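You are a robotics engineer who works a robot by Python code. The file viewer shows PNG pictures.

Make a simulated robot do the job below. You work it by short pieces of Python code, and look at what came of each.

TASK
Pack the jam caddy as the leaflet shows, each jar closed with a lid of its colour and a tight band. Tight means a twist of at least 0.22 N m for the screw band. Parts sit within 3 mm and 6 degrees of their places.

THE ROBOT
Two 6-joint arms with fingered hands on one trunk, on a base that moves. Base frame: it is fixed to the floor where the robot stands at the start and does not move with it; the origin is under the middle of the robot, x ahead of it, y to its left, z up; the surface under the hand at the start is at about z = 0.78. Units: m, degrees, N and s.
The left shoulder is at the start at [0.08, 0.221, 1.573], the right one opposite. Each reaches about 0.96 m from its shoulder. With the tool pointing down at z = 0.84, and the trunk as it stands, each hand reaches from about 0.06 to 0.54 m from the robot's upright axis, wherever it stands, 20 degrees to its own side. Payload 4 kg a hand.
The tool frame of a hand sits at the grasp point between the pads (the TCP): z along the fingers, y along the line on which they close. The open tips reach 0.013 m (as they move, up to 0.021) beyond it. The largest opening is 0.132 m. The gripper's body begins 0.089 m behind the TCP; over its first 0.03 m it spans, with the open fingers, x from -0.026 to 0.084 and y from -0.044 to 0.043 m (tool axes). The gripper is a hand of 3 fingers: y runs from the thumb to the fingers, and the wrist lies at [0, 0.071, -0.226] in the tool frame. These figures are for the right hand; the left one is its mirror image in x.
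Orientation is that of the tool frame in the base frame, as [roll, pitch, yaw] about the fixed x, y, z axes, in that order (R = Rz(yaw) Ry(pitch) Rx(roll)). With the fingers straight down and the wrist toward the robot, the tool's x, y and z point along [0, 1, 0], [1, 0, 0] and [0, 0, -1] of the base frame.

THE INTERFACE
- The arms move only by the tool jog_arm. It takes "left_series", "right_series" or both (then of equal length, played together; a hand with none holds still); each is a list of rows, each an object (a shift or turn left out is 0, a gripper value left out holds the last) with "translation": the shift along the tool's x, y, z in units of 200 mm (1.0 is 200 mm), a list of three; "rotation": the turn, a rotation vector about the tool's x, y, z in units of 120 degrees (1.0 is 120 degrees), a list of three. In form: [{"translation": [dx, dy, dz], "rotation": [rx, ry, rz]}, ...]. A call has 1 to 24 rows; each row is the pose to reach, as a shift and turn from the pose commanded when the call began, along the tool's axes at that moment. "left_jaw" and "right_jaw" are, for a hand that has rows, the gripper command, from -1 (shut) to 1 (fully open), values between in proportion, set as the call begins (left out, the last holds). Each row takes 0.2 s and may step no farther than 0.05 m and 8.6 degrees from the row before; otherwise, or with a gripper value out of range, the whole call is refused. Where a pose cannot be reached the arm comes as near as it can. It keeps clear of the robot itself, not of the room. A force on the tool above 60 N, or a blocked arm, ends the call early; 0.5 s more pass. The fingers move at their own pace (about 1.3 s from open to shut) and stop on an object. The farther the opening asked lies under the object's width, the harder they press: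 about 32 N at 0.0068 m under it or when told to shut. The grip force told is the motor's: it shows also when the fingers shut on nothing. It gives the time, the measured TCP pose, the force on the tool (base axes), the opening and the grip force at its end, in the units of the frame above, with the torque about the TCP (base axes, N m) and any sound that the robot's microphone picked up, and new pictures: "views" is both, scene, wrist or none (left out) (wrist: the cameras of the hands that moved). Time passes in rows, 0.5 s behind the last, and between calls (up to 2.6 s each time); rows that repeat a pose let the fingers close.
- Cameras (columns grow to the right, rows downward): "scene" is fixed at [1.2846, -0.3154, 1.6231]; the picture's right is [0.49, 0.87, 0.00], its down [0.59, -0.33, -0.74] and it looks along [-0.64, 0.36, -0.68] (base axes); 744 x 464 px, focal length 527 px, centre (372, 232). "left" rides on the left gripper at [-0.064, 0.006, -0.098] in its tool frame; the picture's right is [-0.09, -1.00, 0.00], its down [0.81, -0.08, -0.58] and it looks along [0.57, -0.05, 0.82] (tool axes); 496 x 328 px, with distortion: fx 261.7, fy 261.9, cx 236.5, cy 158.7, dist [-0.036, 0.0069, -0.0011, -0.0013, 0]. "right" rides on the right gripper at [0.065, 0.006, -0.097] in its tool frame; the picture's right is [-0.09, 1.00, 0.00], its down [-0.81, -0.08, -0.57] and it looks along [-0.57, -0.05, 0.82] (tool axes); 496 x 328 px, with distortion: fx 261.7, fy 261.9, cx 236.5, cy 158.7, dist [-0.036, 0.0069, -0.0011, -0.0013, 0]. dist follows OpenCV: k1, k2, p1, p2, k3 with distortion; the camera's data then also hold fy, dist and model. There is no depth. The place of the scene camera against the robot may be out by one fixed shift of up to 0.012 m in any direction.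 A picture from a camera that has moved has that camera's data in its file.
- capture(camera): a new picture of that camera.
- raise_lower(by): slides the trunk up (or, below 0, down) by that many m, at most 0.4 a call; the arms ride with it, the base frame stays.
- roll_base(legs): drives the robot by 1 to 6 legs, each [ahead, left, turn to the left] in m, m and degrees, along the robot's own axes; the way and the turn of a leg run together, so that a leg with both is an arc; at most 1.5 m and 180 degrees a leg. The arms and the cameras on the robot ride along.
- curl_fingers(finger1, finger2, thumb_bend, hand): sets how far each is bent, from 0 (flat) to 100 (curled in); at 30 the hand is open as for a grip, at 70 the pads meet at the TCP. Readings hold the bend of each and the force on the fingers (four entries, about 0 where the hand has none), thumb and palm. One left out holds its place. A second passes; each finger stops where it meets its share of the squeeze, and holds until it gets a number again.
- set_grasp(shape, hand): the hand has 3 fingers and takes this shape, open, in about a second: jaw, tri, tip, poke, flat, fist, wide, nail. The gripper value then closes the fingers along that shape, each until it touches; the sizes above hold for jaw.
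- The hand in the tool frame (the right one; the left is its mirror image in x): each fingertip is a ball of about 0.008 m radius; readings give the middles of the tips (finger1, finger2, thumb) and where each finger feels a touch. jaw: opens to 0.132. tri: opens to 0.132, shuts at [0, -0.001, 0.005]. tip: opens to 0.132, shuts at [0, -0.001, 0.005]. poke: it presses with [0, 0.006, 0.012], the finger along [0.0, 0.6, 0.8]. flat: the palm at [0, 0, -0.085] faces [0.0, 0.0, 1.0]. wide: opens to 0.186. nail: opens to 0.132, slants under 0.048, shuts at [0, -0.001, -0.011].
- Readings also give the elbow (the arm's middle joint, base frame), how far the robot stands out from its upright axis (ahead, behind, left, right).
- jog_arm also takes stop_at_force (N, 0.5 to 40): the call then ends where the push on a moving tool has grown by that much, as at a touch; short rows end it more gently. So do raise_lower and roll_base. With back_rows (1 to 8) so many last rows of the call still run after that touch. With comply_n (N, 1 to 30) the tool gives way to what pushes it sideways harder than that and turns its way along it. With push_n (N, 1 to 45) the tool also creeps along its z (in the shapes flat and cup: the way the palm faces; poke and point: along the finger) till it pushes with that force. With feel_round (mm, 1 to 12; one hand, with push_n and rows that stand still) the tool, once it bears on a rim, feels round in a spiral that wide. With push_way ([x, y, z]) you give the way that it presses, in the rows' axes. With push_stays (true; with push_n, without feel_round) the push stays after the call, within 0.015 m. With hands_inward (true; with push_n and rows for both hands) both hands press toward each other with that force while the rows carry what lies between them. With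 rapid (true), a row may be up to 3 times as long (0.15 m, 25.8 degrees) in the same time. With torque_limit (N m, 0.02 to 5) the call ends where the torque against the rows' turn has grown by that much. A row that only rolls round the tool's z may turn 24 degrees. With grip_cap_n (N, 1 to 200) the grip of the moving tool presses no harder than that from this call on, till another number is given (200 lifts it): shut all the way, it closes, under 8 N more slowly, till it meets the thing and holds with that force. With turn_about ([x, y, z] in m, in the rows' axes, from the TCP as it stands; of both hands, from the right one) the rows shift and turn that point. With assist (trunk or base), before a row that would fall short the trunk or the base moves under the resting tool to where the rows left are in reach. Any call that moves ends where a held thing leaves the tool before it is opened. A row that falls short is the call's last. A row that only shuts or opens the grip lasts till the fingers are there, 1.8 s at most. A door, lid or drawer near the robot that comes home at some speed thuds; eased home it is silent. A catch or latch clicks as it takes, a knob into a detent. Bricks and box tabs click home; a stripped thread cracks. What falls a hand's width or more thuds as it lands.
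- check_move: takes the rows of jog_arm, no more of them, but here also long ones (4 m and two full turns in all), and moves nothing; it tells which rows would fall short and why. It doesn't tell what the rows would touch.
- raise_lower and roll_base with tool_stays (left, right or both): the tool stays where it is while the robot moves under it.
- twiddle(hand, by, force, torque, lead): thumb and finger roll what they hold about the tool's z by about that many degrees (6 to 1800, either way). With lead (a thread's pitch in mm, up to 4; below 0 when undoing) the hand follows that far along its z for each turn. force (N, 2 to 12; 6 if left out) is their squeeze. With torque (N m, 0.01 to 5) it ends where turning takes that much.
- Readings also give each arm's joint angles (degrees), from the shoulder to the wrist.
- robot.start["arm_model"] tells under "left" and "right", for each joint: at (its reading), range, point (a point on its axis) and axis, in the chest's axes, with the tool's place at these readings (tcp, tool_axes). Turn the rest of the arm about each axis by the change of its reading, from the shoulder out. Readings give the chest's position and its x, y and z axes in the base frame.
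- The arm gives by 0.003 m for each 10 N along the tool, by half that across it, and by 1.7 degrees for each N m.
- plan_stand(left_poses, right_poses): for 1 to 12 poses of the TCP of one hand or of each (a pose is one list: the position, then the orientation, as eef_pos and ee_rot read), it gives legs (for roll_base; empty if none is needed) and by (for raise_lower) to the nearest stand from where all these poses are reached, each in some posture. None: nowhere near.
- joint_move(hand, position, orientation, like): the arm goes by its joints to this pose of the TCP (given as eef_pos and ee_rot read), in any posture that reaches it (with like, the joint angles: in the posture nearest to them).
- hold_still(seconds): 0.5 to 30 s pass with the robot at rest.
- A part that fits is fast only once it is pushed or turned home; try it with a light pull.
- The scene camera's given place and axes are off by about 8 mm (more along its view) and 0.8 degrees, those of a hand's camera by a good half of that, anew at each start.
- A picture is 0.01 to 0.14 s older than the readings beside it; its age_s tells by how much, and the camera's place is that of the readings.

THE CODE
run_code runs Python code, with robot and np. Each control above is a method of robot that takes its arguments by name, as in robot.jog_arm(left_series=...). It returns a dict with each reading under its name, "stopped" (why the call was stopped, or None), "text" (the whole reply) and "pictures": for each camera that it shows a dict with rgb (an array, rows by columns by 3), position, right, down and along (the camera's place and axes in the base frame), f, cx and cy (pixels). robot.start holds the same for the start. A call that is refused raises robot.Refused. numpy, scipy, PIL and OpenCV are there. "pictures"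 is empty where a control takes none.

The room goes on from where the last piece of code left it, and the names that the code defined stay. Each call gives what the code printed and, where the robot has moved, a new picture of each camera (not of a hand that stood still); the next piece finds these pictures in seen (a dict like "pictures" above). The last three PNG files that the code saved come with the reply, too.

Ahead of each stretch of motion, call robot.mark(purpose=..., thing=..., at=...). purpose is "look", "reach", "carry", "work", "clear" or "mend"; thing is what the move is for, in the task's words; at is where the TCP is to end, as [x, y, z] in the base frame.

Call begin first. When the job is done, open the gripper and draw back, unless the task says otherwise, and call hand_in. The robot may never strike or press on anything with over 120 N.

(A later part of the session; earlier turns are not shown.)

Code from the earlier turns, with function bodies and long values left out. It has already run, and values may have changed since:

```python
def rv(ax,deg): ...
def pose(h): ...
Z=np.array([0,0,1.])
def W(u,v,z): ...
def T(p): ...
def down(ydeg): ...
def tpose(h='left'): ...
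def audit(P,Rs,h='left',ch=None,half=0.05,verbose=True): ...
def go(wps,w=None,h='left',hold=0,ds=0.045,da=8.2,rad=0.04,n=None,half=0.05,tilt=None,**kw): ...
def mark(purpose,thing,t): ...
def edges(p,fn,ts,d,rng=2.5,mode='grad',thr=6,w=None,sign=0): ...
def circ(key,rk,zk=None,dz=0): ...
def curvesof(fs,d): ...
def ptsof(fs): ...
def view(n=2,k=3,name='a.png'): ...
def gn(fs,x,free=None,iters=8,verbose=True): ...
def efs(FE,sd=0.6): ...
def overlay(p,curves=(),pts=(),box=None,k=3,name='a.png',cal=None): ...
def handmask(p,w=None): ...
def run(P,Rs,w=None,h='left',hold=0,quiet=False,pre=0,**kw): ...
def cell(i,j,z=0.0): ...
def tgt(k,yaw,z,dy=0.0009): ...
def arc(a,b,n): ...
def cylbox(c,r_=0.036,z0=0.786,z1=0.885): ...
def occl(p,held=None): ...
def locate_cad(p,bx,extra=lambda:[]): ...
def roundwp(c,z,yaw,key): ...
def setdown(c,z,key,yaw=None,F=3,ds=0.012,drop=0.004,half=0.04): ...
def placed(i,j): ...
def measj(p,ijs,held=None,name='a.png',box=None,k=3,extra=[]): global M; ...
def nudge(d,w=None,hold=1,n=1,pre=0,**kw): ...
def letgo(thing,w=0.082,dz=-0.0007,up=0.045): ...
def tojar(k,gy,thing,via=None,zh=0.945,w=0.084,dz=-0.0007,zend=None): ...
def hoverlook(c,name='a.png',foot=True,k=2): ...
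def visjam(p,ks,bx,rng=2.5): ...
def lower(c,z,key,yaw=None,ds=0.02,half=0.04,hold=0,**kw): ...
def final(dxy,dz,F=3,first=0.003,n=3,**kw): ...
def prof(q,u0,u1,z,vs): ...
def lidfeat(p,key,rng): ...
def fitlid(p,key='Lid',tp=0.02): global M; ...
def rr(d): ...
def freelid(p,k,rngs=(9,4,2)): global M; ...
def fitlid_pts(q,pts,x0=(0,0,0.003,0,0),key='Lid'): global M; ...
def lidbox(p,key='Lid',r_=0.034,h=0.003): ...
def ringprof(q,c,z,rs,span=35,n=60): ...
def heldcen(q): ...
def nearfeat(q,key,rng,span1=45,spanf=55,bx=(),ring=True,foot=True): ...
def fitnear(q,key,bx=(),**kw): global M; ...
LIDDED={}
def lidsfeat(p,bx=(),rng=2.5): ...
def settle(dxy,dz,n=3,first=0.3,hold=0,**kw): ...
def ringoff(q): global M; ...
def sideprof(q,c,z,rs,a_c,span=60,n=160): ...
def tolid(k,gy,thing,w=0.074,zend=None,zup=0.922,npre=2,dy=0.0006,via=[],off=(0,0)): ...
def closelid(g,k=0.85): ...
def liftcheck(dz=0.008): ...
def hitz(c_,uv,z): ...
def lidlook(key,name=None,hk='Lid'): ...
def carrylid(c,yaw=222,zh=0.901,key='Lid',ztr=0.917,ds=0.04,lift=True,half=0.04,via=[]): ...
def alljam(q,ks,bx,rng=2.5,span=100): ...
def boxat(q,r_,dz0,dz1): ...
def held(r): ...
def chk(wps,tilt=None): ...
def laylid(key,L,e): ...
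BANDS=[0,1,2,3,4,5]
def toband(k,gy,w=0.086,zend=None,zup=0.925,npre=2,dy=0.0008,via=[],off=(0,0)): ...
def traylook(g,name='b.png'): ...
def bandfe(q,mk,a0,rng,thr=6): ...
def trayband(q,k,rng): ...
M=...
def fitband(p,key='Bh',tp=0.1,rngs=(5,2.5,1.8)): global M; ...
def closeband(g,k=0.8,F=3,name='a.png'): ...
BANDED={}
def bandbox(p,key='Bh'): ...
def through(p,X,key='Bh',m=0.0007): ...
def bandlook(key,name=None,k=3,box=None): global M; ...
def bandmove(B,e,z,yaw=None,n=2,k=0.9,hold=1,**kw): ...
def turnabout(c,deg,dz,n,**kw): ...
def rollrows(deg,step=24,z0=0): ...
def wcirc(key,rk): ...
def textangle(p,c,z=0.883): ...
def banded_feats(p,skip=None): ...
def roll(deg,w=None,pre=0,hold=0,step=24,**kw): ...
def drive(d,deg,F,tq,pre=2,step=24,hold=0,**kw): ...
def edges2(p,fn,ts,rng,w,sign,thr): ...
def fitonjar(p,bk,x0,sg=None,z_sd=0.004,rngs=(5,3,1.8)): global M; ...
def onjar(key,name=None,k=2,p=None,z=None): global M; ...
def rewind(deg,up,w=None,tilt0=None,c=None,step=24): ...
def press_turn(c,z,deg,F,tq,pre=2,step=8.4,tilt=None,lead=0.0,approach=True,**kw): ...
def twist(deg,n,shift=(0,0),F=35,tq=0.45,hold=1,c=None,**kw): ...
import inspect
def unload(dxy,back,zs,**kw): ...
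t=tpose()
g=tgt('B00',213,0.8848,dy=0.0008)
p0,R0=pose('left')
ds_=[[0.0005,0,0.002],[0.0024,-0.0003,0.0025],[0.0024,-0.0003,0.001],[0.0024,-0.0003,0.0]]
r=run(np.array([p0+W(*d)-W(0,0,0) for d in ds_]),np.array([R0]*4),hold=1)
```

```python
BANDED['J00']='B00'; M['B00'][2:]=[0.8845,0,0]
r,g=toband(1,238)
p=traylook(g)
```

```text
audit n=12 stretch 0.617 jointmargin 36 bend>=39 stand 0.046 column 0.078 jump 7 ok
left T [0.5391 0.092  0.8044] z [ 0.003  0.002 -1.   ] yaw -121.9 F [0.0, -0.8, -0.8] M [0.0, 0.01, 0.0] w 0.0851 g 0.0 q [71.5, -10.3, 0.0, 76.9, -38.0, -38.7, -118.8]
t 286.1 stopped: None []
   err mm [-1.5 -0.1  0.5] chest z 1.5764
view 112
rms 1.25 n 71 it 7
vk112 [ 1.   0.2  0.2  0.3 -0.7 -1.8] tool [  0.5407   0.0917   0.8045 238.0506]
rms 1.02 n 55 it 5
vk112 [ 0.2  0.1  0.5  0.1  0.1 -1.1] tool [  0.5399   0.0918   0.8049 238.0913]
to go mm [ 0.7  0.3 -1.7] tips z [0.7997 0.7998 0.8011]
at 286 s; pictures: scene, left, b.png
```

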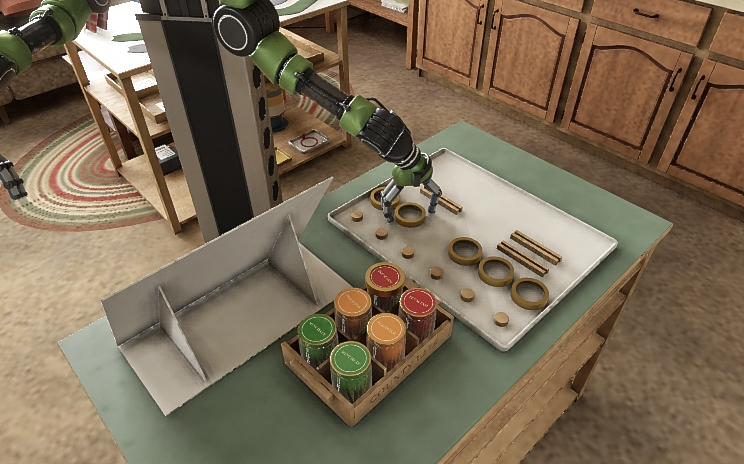

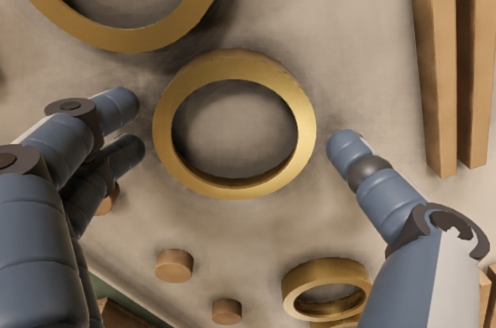

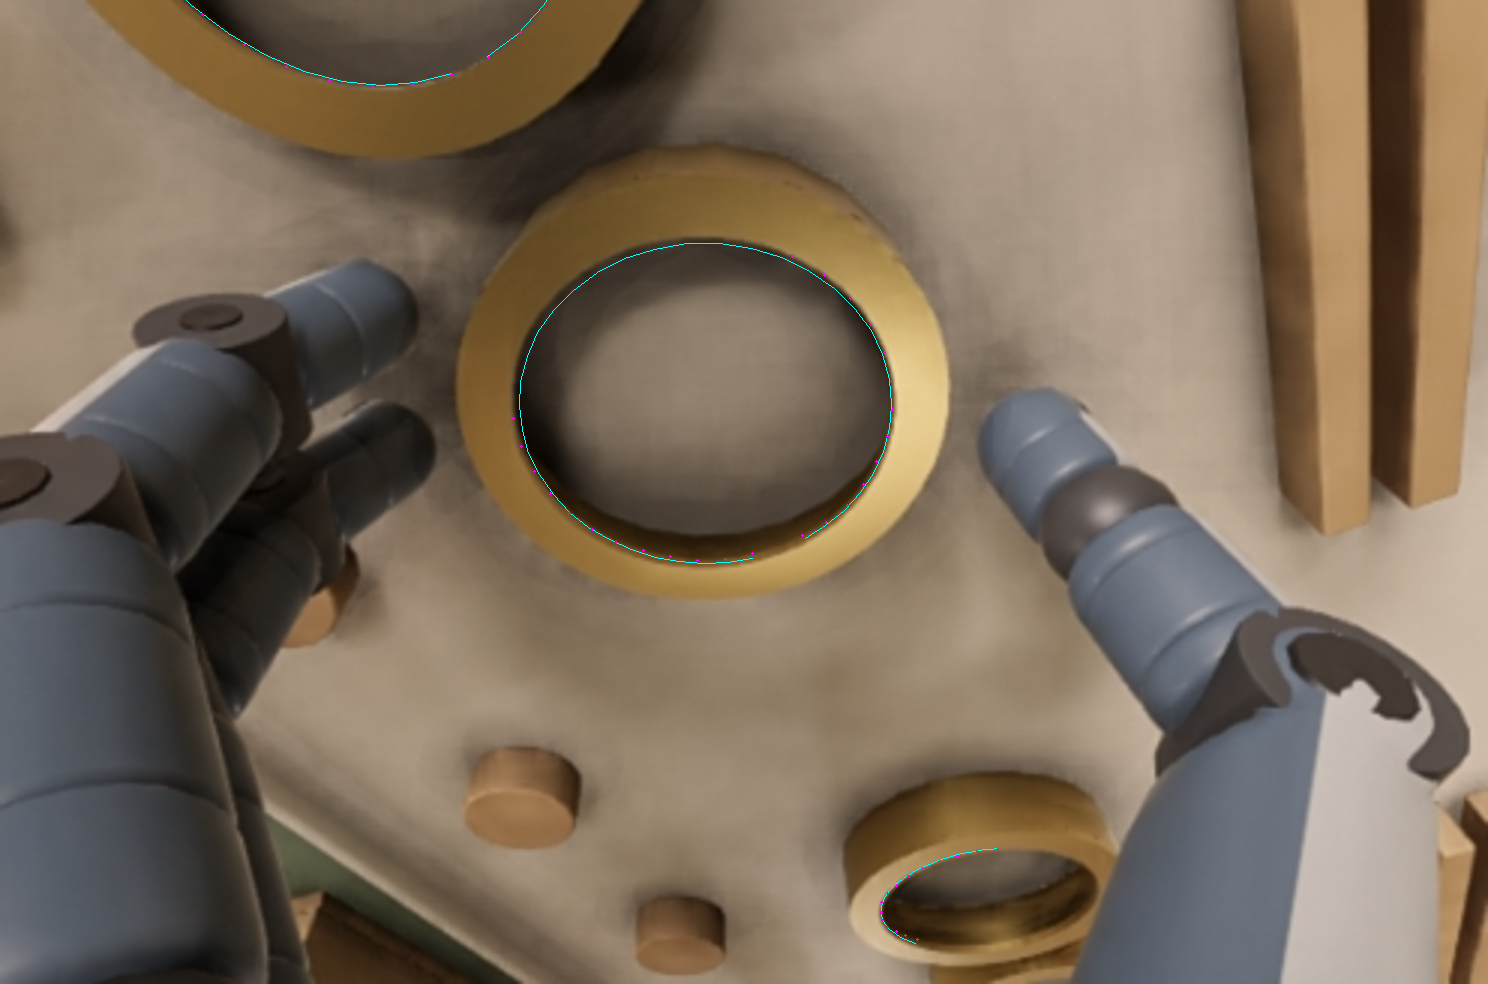

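```python
r,p=closeband(g); print(M['Bh'])
```

```text
left T [0.5405 0.0915 0.8031] z [ 0.003  0.002 -1.   ] yaw -121.9 F [-0.3, 0.0, -0.6] M [0.01, -0.03, 0.01] w 0.0692 g 2.7 q [71.6, -10.2, 0.0, 76.5, -38.2, -38.5, -118.6]
t 287.4 stopped: None []
   err mm [ 0.1 -0.5 -0.4] chest z 1.5764
[1.0, 1.3, 0.0, 0.0, 2.2, 0.0] [[-0.0101, 0.0357, 0.005], [0.0087, 0.0373, 0.0048], [-0.0012, -0.036, 0.0035]]
view 113
Bh [-0.1 -1.5  0.3] [0.59 0.2 ] [36, 26] sd [0.06 0.03 0.13] [0.14 0.16]
[-0.0001 -0.0015  0.0003  0.0102  0.0035]
at 287 s; pictures: scene, left, a.png
```

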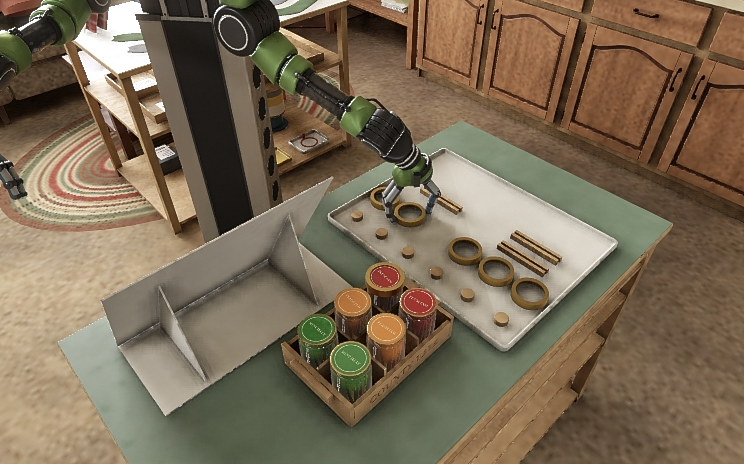

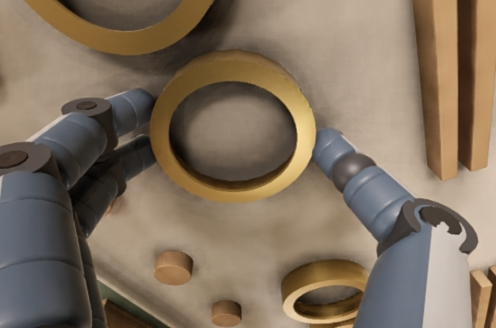

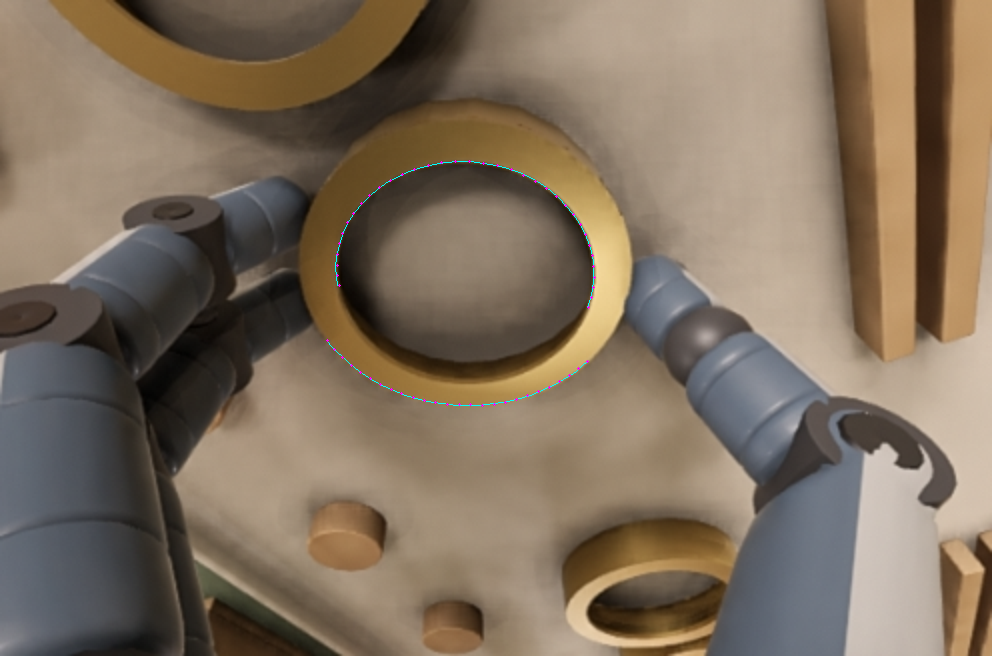

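```python
BANDS.remove(1); key='J01'; cj=(M[key][:2]+M[LIDDED[key]][:2])/2
mark('carry','screw band',[cj[0],cj[1],0.891])
r=carrylid(cj,yaw=232,zh=0.904,key='Bh',ztr=0.92,ds=0.044,half=0.045,via=[[0.70,-0.11,0.921,232]])
p,B,e=bandlook(key,name='a.png',k=2)
```

```text
audit n=13 stretch 0.648 jointmargin 36 bend>=41 stand 0.061 column 0.074 jump 9 ok
left T [ 0.7046 -0.229   0.9046] z [-0.001 -0.013 -1.   ] yaw -128.0 F [-0.1, -0.1, 0.2] M [-0.02, -0.01, -0.01] w 0.0683 g 2.9 q [22.4, 14.4, 0.0, 66.5, -40.0, -76.2, -91.8]
t 290.6 stopped: None []
   err mm [-0.3  1.1  0.9] chest z 1.5765
view 114
Bh [-0.1 -1.4  0.2] [0.53 0.03] [36, 26] sd [0.07 0.04 0.14] [0.16 0.17]
vk114 [-0.5 -1.  -0.8  0.2 -0.2  0.3] n 98 tool [  0.7039  -0.2292   0.9033 232.0092]
tmp moved [0.5 0.7] sd [0.13 0.15] [24]
band top [ 0.703  -0.2302  0.9035] tilt [-0.19  0.22] | bottom-lid [-1.6  0.4] bottom-jar [-1.6  0.2] lid moved [0.5 0.7] 18 jar off cell [0.5 0.6]
at 291 s; pictures: scene, left, a.png
```

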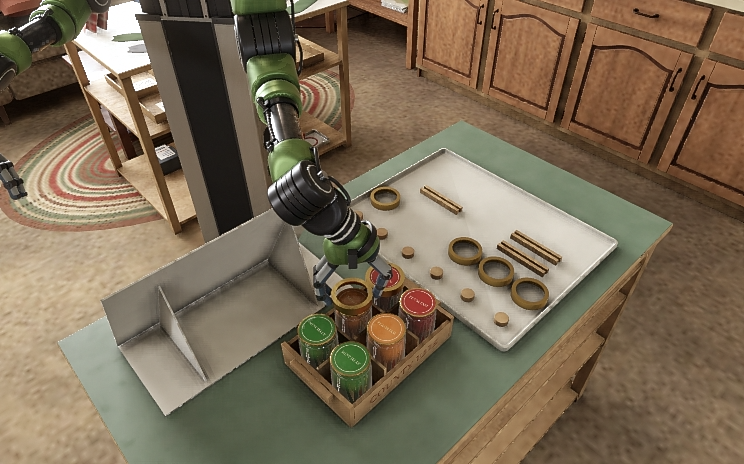

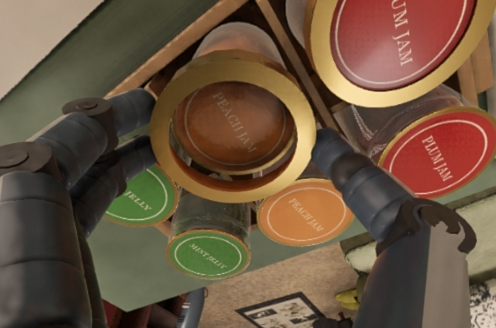

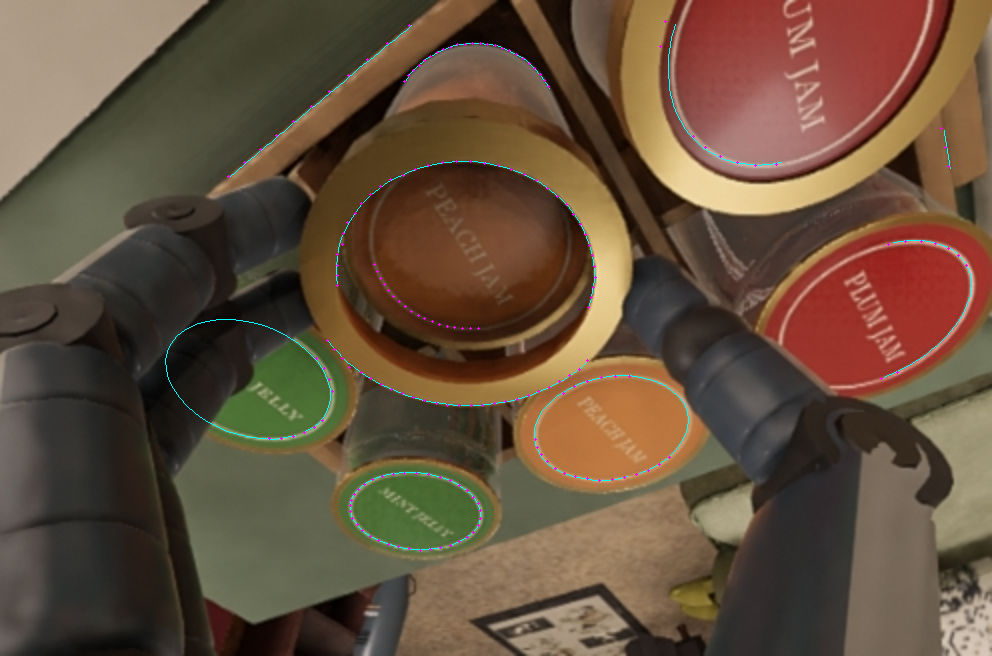

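```python
r=bandmove(B,e,0.9003)
p,B,e=bandlook(key,name='a.png',k=2)
```

```text
audit n=2 stretch 0.651 jointmargin 40 bend>=75 stand 0.060 column 0.143 jump 1 ok
left T [ 0.7053 -0.23    0.9001] z [-0.003 -0.013 -1.   ] yaw -128.0 F [-0.3, -0.4, 0.0] M [0.03, -0.02, -0.01] w 0.0683 g 2.5 q [22.5, 15.0, 0.0, 65.0, -40.0, -75.5, -91.3]
t 291.4 stopped: None []
   err mm [-0.1 -0.4  0. ] chest z 1.5765
view 115
Bh [-0.2 -1.4  0.3] [0.58 0.09] [36, 26] sd [0.06 0.03 0.14] [0.14 0.16]
vk115 [-0.1 -0.  -0.2  1.  -0.5  2.6] n 141 tool [  0.7055  -0.23     0.8994 232.1222]
tmp moved [0.  0.2] sd [0.13 0.15] [24]
band top [ 0.7045 -0.231   0.8998] tilt [-0.1   0.13] | bottom-lid [0.3 0.2] bottom-jar [ 0.4 -0. ] lid moved [-0.4 -0.5] 44 jar off cell [0.  0.2]
at 291 s; pictures: scene, left, a.png
```

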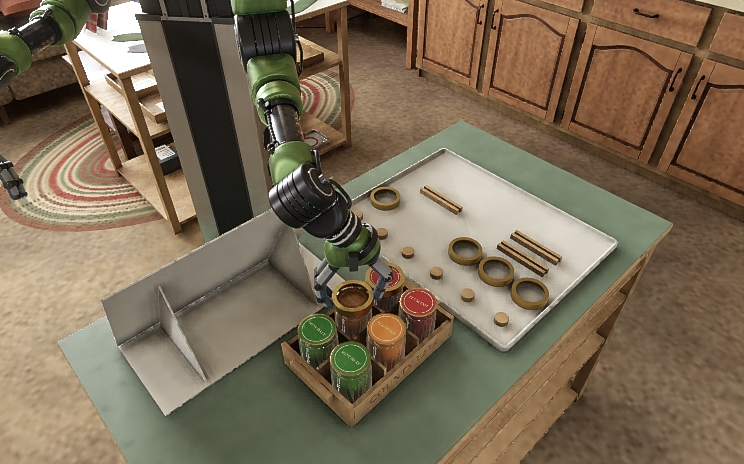

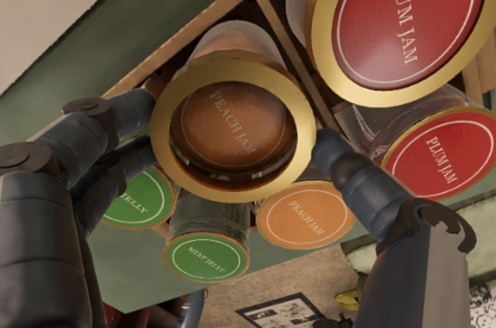

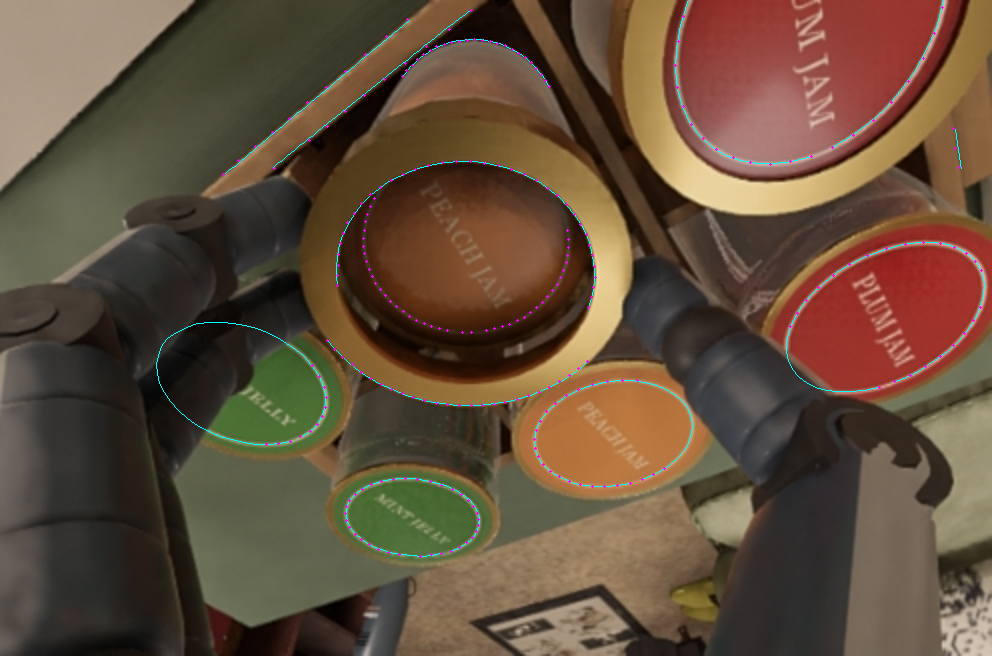

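```python
r=nudge([-0.0002,0,-0.014],n=7,hold=0,stop_at_force=2); print(r['left_finger forces'])
p,B,e=bandlook(key,name='a.png',k=2)
```

```text
left T [ 0.7061 -0.2306  0.8898] z [-0.003 -0.013 -1.   ] yaw -128.0 F [-1.1, -0.2, 0.1] M [-0.02, 0.0, -0.02] w 0.0683 g 2.1 q [22.5, 15.5, 0.0, 62.6, -40.3, -74.0, -90.1]
t 293.3 stopped: stopped in row 7 (left hand): the force on the tool changed by as much as was asked; the commanded pose now lies on the row's line, as far along as the tool got []
   err mm [ 0.8 -0.6  4.4] chest z 1.5765
[1.5, 1.7, 0.0, 0.0, 2.4, 0.0]
view 116
Bh [-1.2 -1.6  0.7] [0.56 0.22] [36, 26] sd [0.06 0.03 0.13] [0.14 0.16]
vk116 [-0.1 -0.3 -0.   0.3 -0.7  2. ] n 129 tool [  0.7058  -0.2302   0.8899 232.0984]
tmp moved [0.3 0.1] sd [0.12 0.14] [24]
band top [ 0.7039 -0.2307  0.8907] tilt [0.01 0.1 ] | bottom-lid [-0.6  0.6] bottom-jar [-0.4  0.4] lid moved [ 0.3 -0.1] 72 jar off cell [0.3 0.1]
at 293 s; pictures: scene, left, a.png
```

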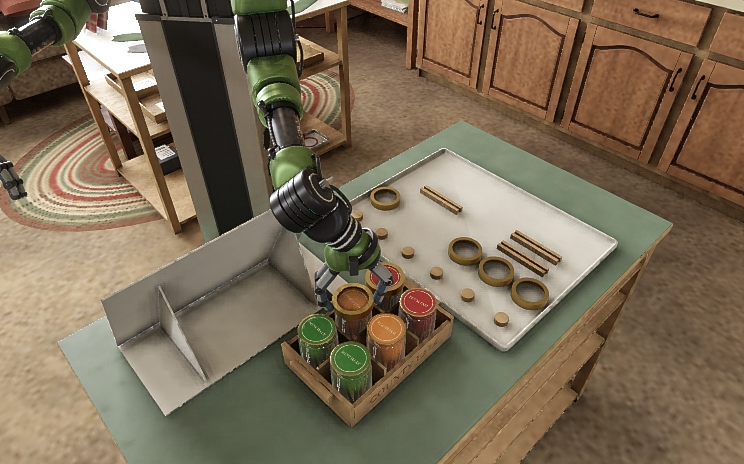

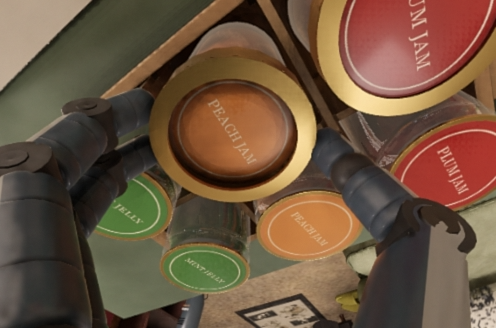

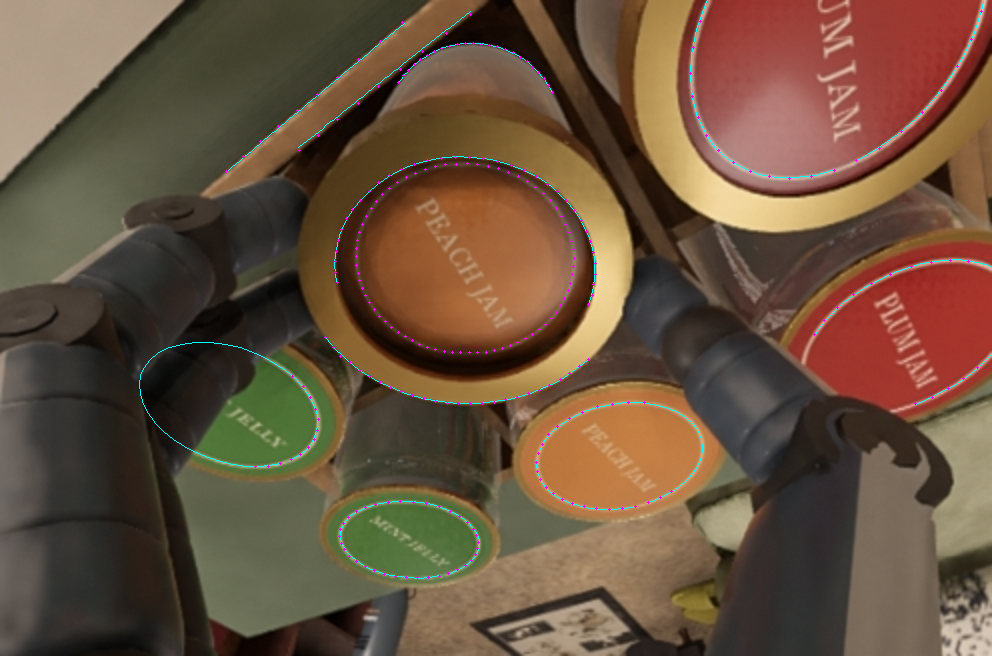

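```python
mark('work','screw band',tpose())
c=M[LIDDED[key]][:2].copy()
r=turnabout(c,27,-0.0012,4,hold=1); print(r['left_finger forces'])
p,B,e=bandlook(key,name='a.png',k=2); print(textangle(p,M[LIDDED[key]]))
```

```text
audit n=4 stretch 0.652 jointmargin 45 bend>=57 stand 0.043 column 0.138 jump 7 ok
left T [ 0.7054 -0.2309  0.8897] z [-0.01  -0.003 -1.   ] yaw -154.8 F [-0.4, -2.1, 2.5] M [-0.01, 0.01, 0.03] w 0.0683 g 2.4 q [24.0, 11.0, 0.0, 68.6, -35.8, -58.0, -115.1]
t 294.6 stopped: None []
   err mm [-0.8 -0.   1. ] chest z 1.5762
[1.4, 2.0, 0.0, 0.0, 2.2, 0.1]
view 117
Bh [-1.  -1.5  1.1] [ 0.51 -0.44] [31, 26] sd [0.06 0.03 0.13] [0.14 0.18]
vk117 [ 0.5 -0.1  0.1 -0.1  0.2  1.4] n 114 tool [  0.7063  -0.2314   0.8893 205.3013]
tmp moved [ 0.4 -0.8] sd [0.17 0.18] [20]
band top [ 0.7045 -0.2312  0.8905] tilt [-0.02  0.3 ] | bottom-lid [-0.6  0.5] bottom-jar [0.  0.8] lid moved [ 0.7 -0.5] 72 jar off cell [ 0.4 -0.9]
174.43264250530257
at 295 s; pictures: scene, left, a.png
```

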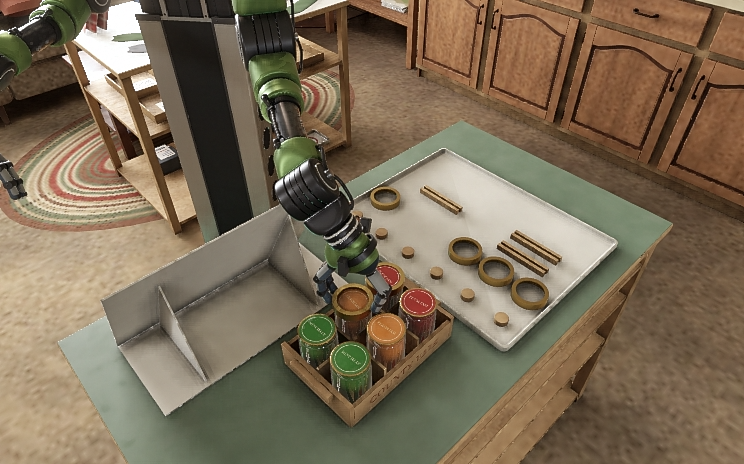

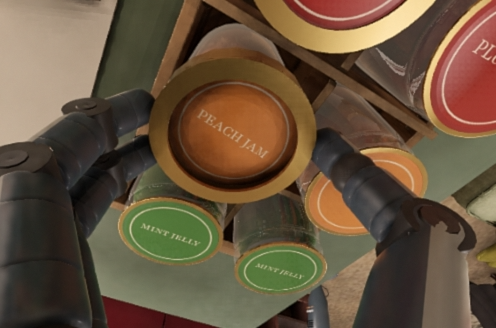

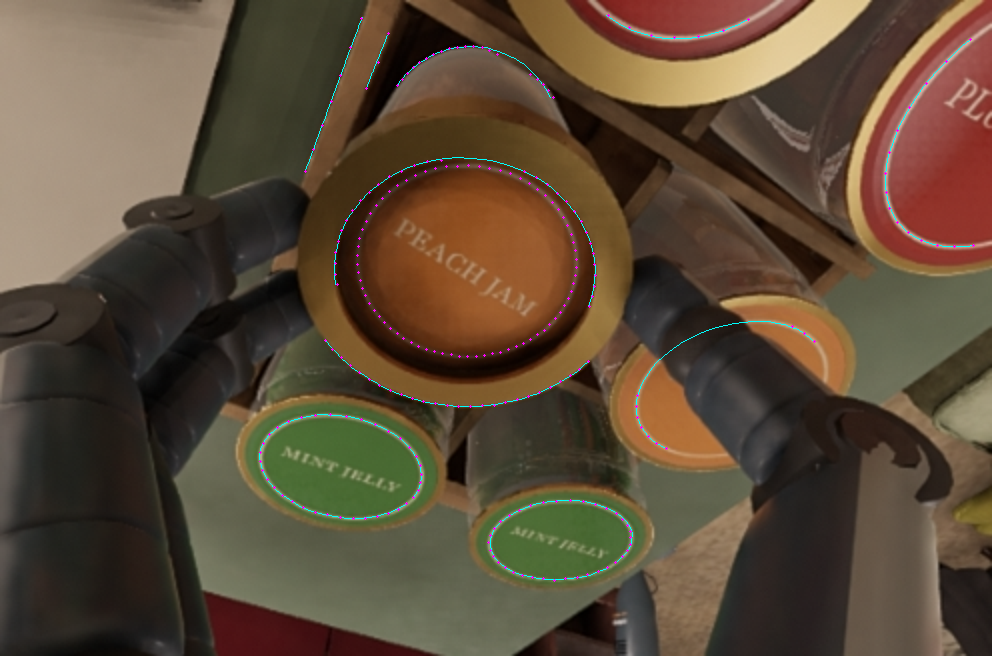

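```python
def offband(c,z=0.909,w=0.076,pre=1):
    t=tpose(); p0,R0=pose('left')
    P=[p0]*pre+[p0+[0,0,0.004],p0+[0,0,0.012],W(c[0],c[1],z)]; Rs=[R0]*(pre+2)+[down(t[3])]
    return run(np.array(P),np.array(Rs),w=w,hold=0)
c=M[LIDDED[key]][:2].copy(); M['B01']=np.array([c[0],c[1],0.8905,0,0])
r=offband(c,pre=2)
print(robot.check_move(left_series=rollrows(-295))['text'])
```

```text
left T [ 0.7053 -0.2308  0.9088] z [ 0.001 -0.003 -1.   ] yaw -154.8 F [0.3, -0.2, 0.0] M [0.03, -0.01, 0.0] w 0.0761 g 0.1 q [23.8, 9.5, 0.0, 73.7, -35.2, -60.6, -116.8]
t 296.5 stopped: None []
   err mm [ 0.1  1.  -0.2] chest z 1.5761
every row is in reach
left fingertips at the last pose, as now bent (base frame): [[0.704, -0.023, 0.904], [0.693, -0.045, 0.904], [0.782, -0.075, 0.905]]
at 297 s; pictures: scene, left
```

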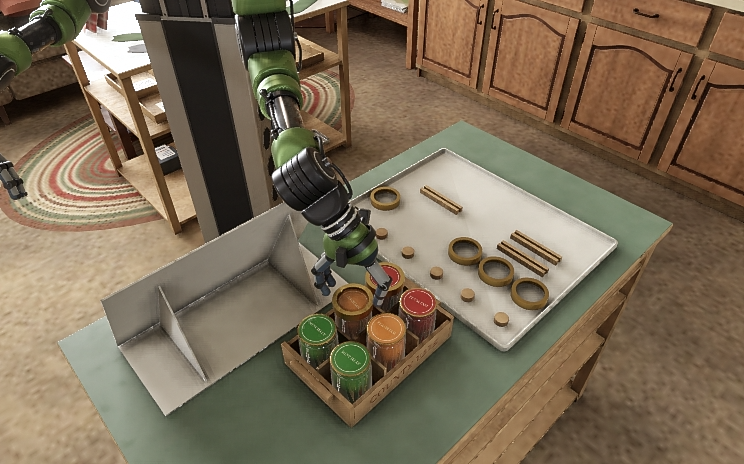

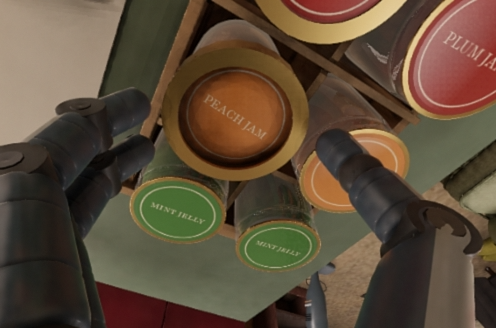

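```python
def rollok(deg,half=0.035):
    p0,R0=pose('left'); n=int(abs(deg)//8)+1
    return audit(np.array([p0]*n),np.array([R0@rv(Z,a) for a in np.linspace(0,deg,n)]),half=half)
assert rollok(-295)
r=roll(-295,w=0.045,hold=1)
p,B=onjar(key,name='a.png',k=2,z=0.8905)
```

```text
audit n=37 stretch 0.711 jointmargin 7 bend>=48 stand 0.056 column 0.133 jump 11 ok
left T [ 0.7057 -0.2307  0.9083] z [ 0.003 -0.002 -1.   ] yaw 140.0 F [-0.5, -0.1, 0.3] M [0.01, -0.01, -0.04] w 0.0451 g 0.1 q [33.8, 6.4, 0.0, 77.4, 20.4, -47.8, 147.6]
t 300.6 stopped: None []
   fingers [0.0, 0.0, 0.0, 0.0, 0.0, 0.1] None [[-0.0116, 0.0299, 0.0053], [0.0123, 0.03, 0.0052], [-0.0001, -0.0324, 0.0038]]
view 118
vk118 [-0.1 -0.  -0.2  0.4  0.8  0.9] n 84 tool [  0.7053  -0.2313   0.9077 140.0437]
band z 0.8893 tilt [1.04 0.22] off cell [ 0.3 -0.9] lid off cell [ 1.  -0.5] hand-band [0.9 0.8] text 174.5 [19, 21, 4, 47]
at 301 s; pictures: scene, left, a.png
```

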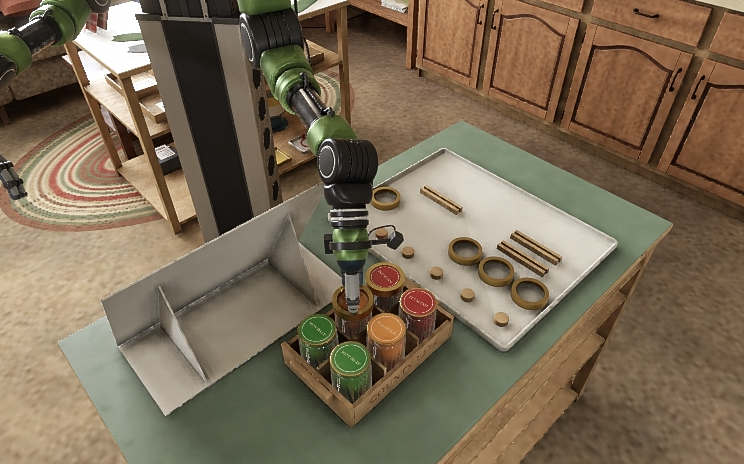

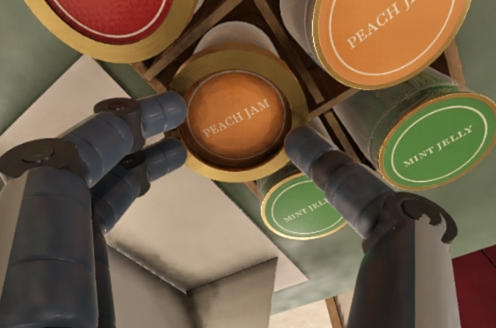

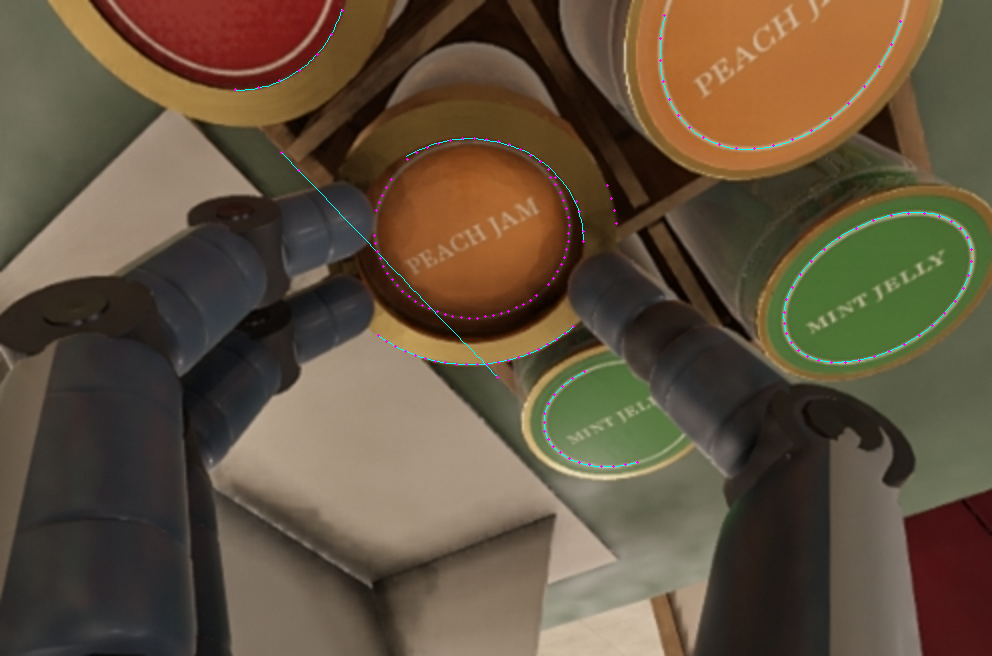

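```python
r=drive([-0.0005,-0.0005,-0.004],312,F=14,tq=0.2,hold=1)
p,B=onjar(key,name='a.png',k=2,z=0.886)
```

```text
left T [ 0.7055 -0.2316  0.9002] z [ 0.002 -0.003 -1.   ] yaw -171.7 F [-1.1, 0.1, 12.8] M [-0.04, 0.04, 0.01] w 0.0438 g 0.1 q [25.8, 7.8, 0.0, 74.3, -26.9, -49.9, -135.7]
t 305.0 stopped: None []
   fingers [2.0, 5.7, 0.0, 0.1, 5.2, 0.0] [[-0.0116, 0.0302, 0.0142], [0.0104, 0.0322, 0.0135], [-0.0009, -0.0329, 0.0155]] [[-0.0116, 0.0299, 0.0053], [0.0128, 0.0322, 0.0044], [0.0003, -0.0302, 0.0039]] None
view 119
vk119 [ 0.1 -1.   0.8 -0.1  0.3  0.3] n 79 tool [  0.7052  -0.2319   0.9005 188.3065]
band z 0.8845 tilt [ 1.2  -2.21] off cell [ 1.9 -2.6] lid off cell [ 1.  -0.4] hand-band [-0.8  1.9] text 174.8 [7, 6, 3, 13]
at 305 s; pictures: scene, left, a.png
```

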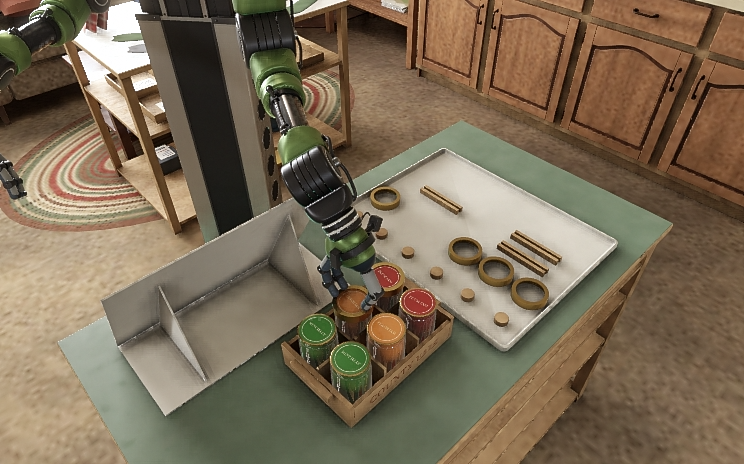

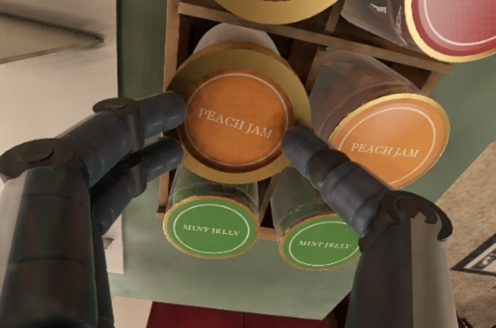

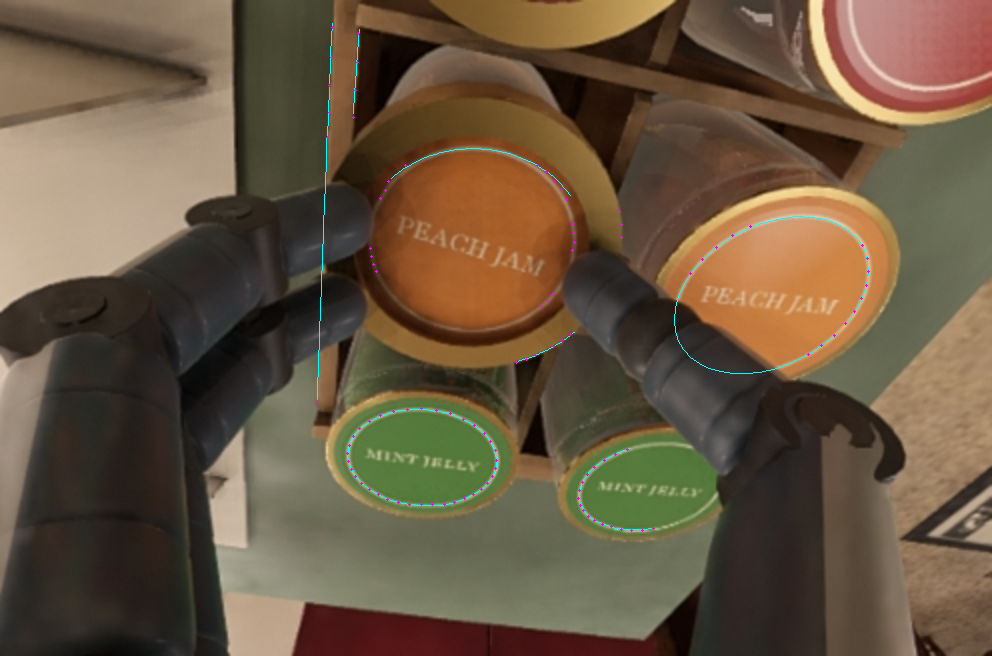

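```python
def lidlook(key,name=None,k=2,p=None):
    global M
    if p is None: p=view(name=None)
    handmask(p); lk=LIDDED[key]; keep=dict(LIDDED); del LIDDED[key]; bk='B'+key[1:]
    bx=cylbox(M[lk][:2],0.037,0.87,M[bk][2])
    try: fs=locate_cad(p,occl(p,bx+sum([cylbox(M[b][:2],0.037,0.87,0.886) for k_,b in BANDED.items() if k_!=key],[])),extra=lambda:lidsfeat(p,bx=bx))
    finally: LIDDED.clear(); LIDDED.update(keep)
    d=T(p['position'])[:2]-M[lk][:2]; a0=np.arctan2(d[1],d[0]); fn=circ(lk,'rlw','zlj'); l0=M[lk].copy()
    for rng in (6,3,1.5):
        fl=[(fn,edges(p,fn,a0+np.radians(np.linspace(30,330,60)),M,rng,'ridge',8,w=[0,0,1]))]; M,sd2=gn([lambda d:(d[lk]-l0)/0.003]+efs([(p,fl)],0.4),M,free=[lk],verbose=False)
    cc=cell(int(key[1]),int(key[2]))[:2]; M[bk]=np.r_[M[lk][:2],M[bk][2],0,0]; M[key]=M[lk][:2].copy()
    print('lid off cell',((M[lk]-cc)*1000).round(1),'hand-lid',((tpose()[:2]-M[lk])*1000).round(1),'text %.1f'%textangle(p,M[lk]),len(fl[0][1][0]))
    if name:
        fb=[(wcirc(bk,'rbi2'),None),(wcirc(bk,'rbo'),None)]; ts=np.linspace(0,2*np.pi,73)
        overlay(p,curvesof(fs,M)+[f(M,ts) for f,_ in fb],ptsof(fs+fl),name=name,k=k)
    return p
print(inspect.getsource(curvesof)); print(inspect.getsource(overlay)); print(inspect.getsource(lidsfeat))
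M['B01']=np.r_[M[LIDDED[key]],0.8866,0,0]
r=nudge([0,0,0.011],n=2,hold=0); print(r['left_finger forces'])
assert tpose()[2]>0.9045 and rollok(-168)
r=roll(-168,hold=1)
p=lidlook(key)
```

```text
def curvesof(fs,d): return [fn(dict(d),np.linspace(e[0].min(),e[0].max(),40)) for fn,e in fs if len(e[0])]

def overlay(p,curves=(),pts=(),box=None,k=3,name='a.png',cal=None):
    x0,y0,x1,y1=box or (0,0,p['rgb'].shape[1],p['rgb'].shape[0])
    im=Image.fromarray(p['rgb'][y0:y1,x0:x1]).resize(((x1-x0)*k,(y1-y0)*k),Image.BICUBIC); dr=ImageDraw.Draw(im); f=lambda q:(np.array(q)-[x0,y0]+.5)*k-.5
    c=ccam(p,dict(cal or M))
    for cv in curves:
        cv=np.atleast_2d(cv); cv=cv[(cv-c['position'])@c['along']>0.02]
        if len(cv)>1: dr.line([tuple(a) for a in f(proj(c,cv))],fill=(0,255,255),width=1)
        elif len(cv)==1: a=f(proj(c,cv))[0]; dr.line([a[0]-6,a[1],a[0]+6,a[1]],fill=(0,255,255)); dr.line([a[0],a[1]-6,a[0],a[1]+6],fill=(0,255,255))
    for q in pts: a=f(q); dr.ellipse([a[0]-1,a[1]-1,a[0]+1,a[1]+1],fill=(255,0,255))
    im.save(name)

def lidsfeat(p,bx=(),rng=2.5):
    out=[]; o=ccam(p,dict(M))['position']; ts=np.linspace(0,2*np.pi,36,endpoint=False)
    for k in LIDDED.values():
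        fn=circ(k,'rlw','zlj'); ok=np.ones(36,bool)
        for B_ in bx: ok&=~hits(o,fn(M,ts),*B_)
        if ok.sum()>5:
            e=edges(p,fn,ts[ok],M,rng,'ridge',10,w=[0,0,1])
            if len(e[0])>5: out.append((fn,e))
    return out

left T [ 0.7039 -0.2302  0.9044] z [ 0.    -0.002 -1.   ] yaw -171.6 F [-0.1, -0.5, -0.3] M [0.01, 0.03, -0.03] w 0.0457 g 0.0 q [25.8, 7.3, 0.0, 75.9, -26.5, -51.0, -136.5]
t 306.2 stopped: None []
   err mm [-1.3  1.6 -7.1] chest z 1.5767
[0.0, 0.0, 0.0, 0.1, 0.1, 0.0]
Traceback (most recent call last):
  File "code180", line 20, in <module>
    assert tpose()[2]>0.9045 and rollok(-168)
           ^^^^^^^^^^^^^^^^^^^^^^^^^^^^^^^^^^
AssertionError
at 306 s; pictures: scene, left
```

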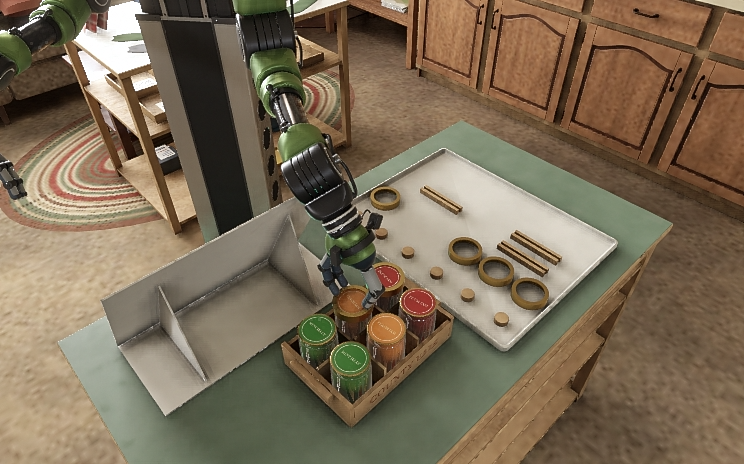

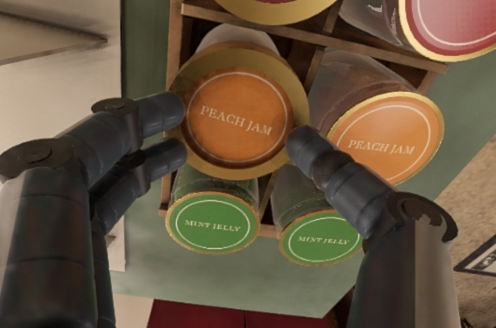

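```python
assert rollok(-168)
r=roll(-168,hold=1)
p=lidlook(key,name='a.png')
```

```text
audit n=22 stretch 0.714 jointmargin 9 bend>=51 stand 0.048 column 0.134 jump 10 ok
left T [ 0.705  -0.231   0.9062] z [ 0.002 -0.    -1.   ] yaw -3.8 F [-0.6, 0.4, 0.7] M [0.01, 0.0, -0.03] w 0.0458 g 0.0 q [32.3, 34.5, 0.0, 34.7, 9.3, -108.0, 13.8]
t 308.6 stopped: None []
   fingers [0.0, 0.0, 0.0, 0.0, 0.1, 0.0] None [[-0.0119, 0.0309, 0.0049], [0.0127, 0.0294, 0.0049], [-0.0008, -0.0321, 0.0037]]
view 120
vk120 [ 0.1 -0.5 -0.2 -0.4 -0.1  0.3] n 75 tool [  0.7047  -0.2315   0.9051 356.1761]
lid off cell [ 0.8 -0.7] hand-lid [-0.1  0.3] text 174.6 58
at 309 s; pictures: scene, left, a.png
```

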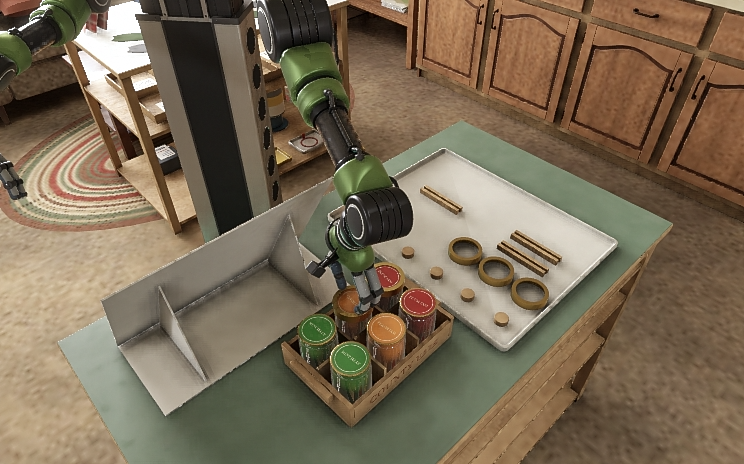

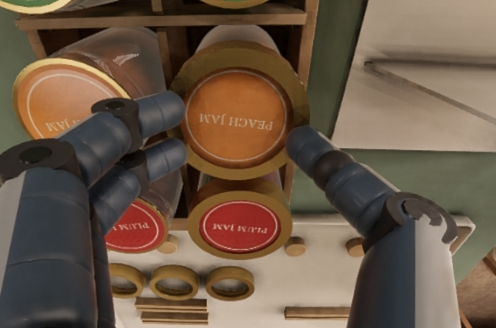

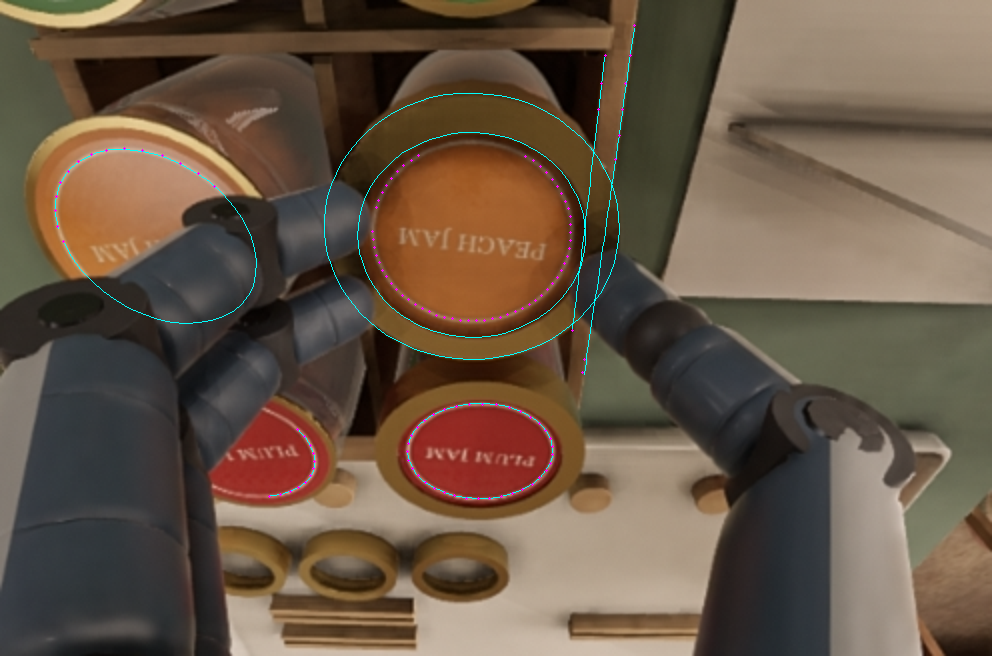

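```python
def axtorque(r,c):
    F=np.array(r['left_force']); Mo=np.array(r['left_ft_torque']); d=pose('left')[0]-W(c[0],c[1],0); return Mo[2]+d[0]*F[1]-d[1]*F[0]
r=drive([0,-0.0002,-0.004],84,F=33,tq=0.3,step=17,hold=0)
p=lidlook(key,name='a.png'); print('axis torque %.3f'%axtorque(r,M[key]))
```

```text
left T [ 0.706  -0.2319  0.8972] z [ 0.002  0.005 -1.   ] yaw -87.7 F [-3.8, -1.8, 28.8] M [0.15, 0.12, 0.05] w 0.0486 g 3.1 q [22.8, 26.5, 0.0, 46.5, -34.3, -94.8, -56.6]
t 310.8 stopped: None []
   fingers [7.0, 6.2, 0.0, 0.0, 15.2, 0.0] [[-0.0123, 0.0282, 0.0129], [0.0104, 0.0267, 0.0135], [-0.0009, -0.0368, 0.013]] [[-0.012, 0.0286, 0.0044], [0.0123, 0.0277, 0.0039], [-0.001, -0.0332, 0.0032]] None
view 121
vk121 [-0.3 -0.6  0.7 -0.9 -0.2  1.5] n 123 tool [  0.7052  -0.2333   0.8978 272.3176]
lid off cell [ 0.9 -0.7] hand-lid [ 0.2 -1.4] text 174.5 52
axis torque 0.044
at 311 s; pictures: scene, right, left, a.png
```

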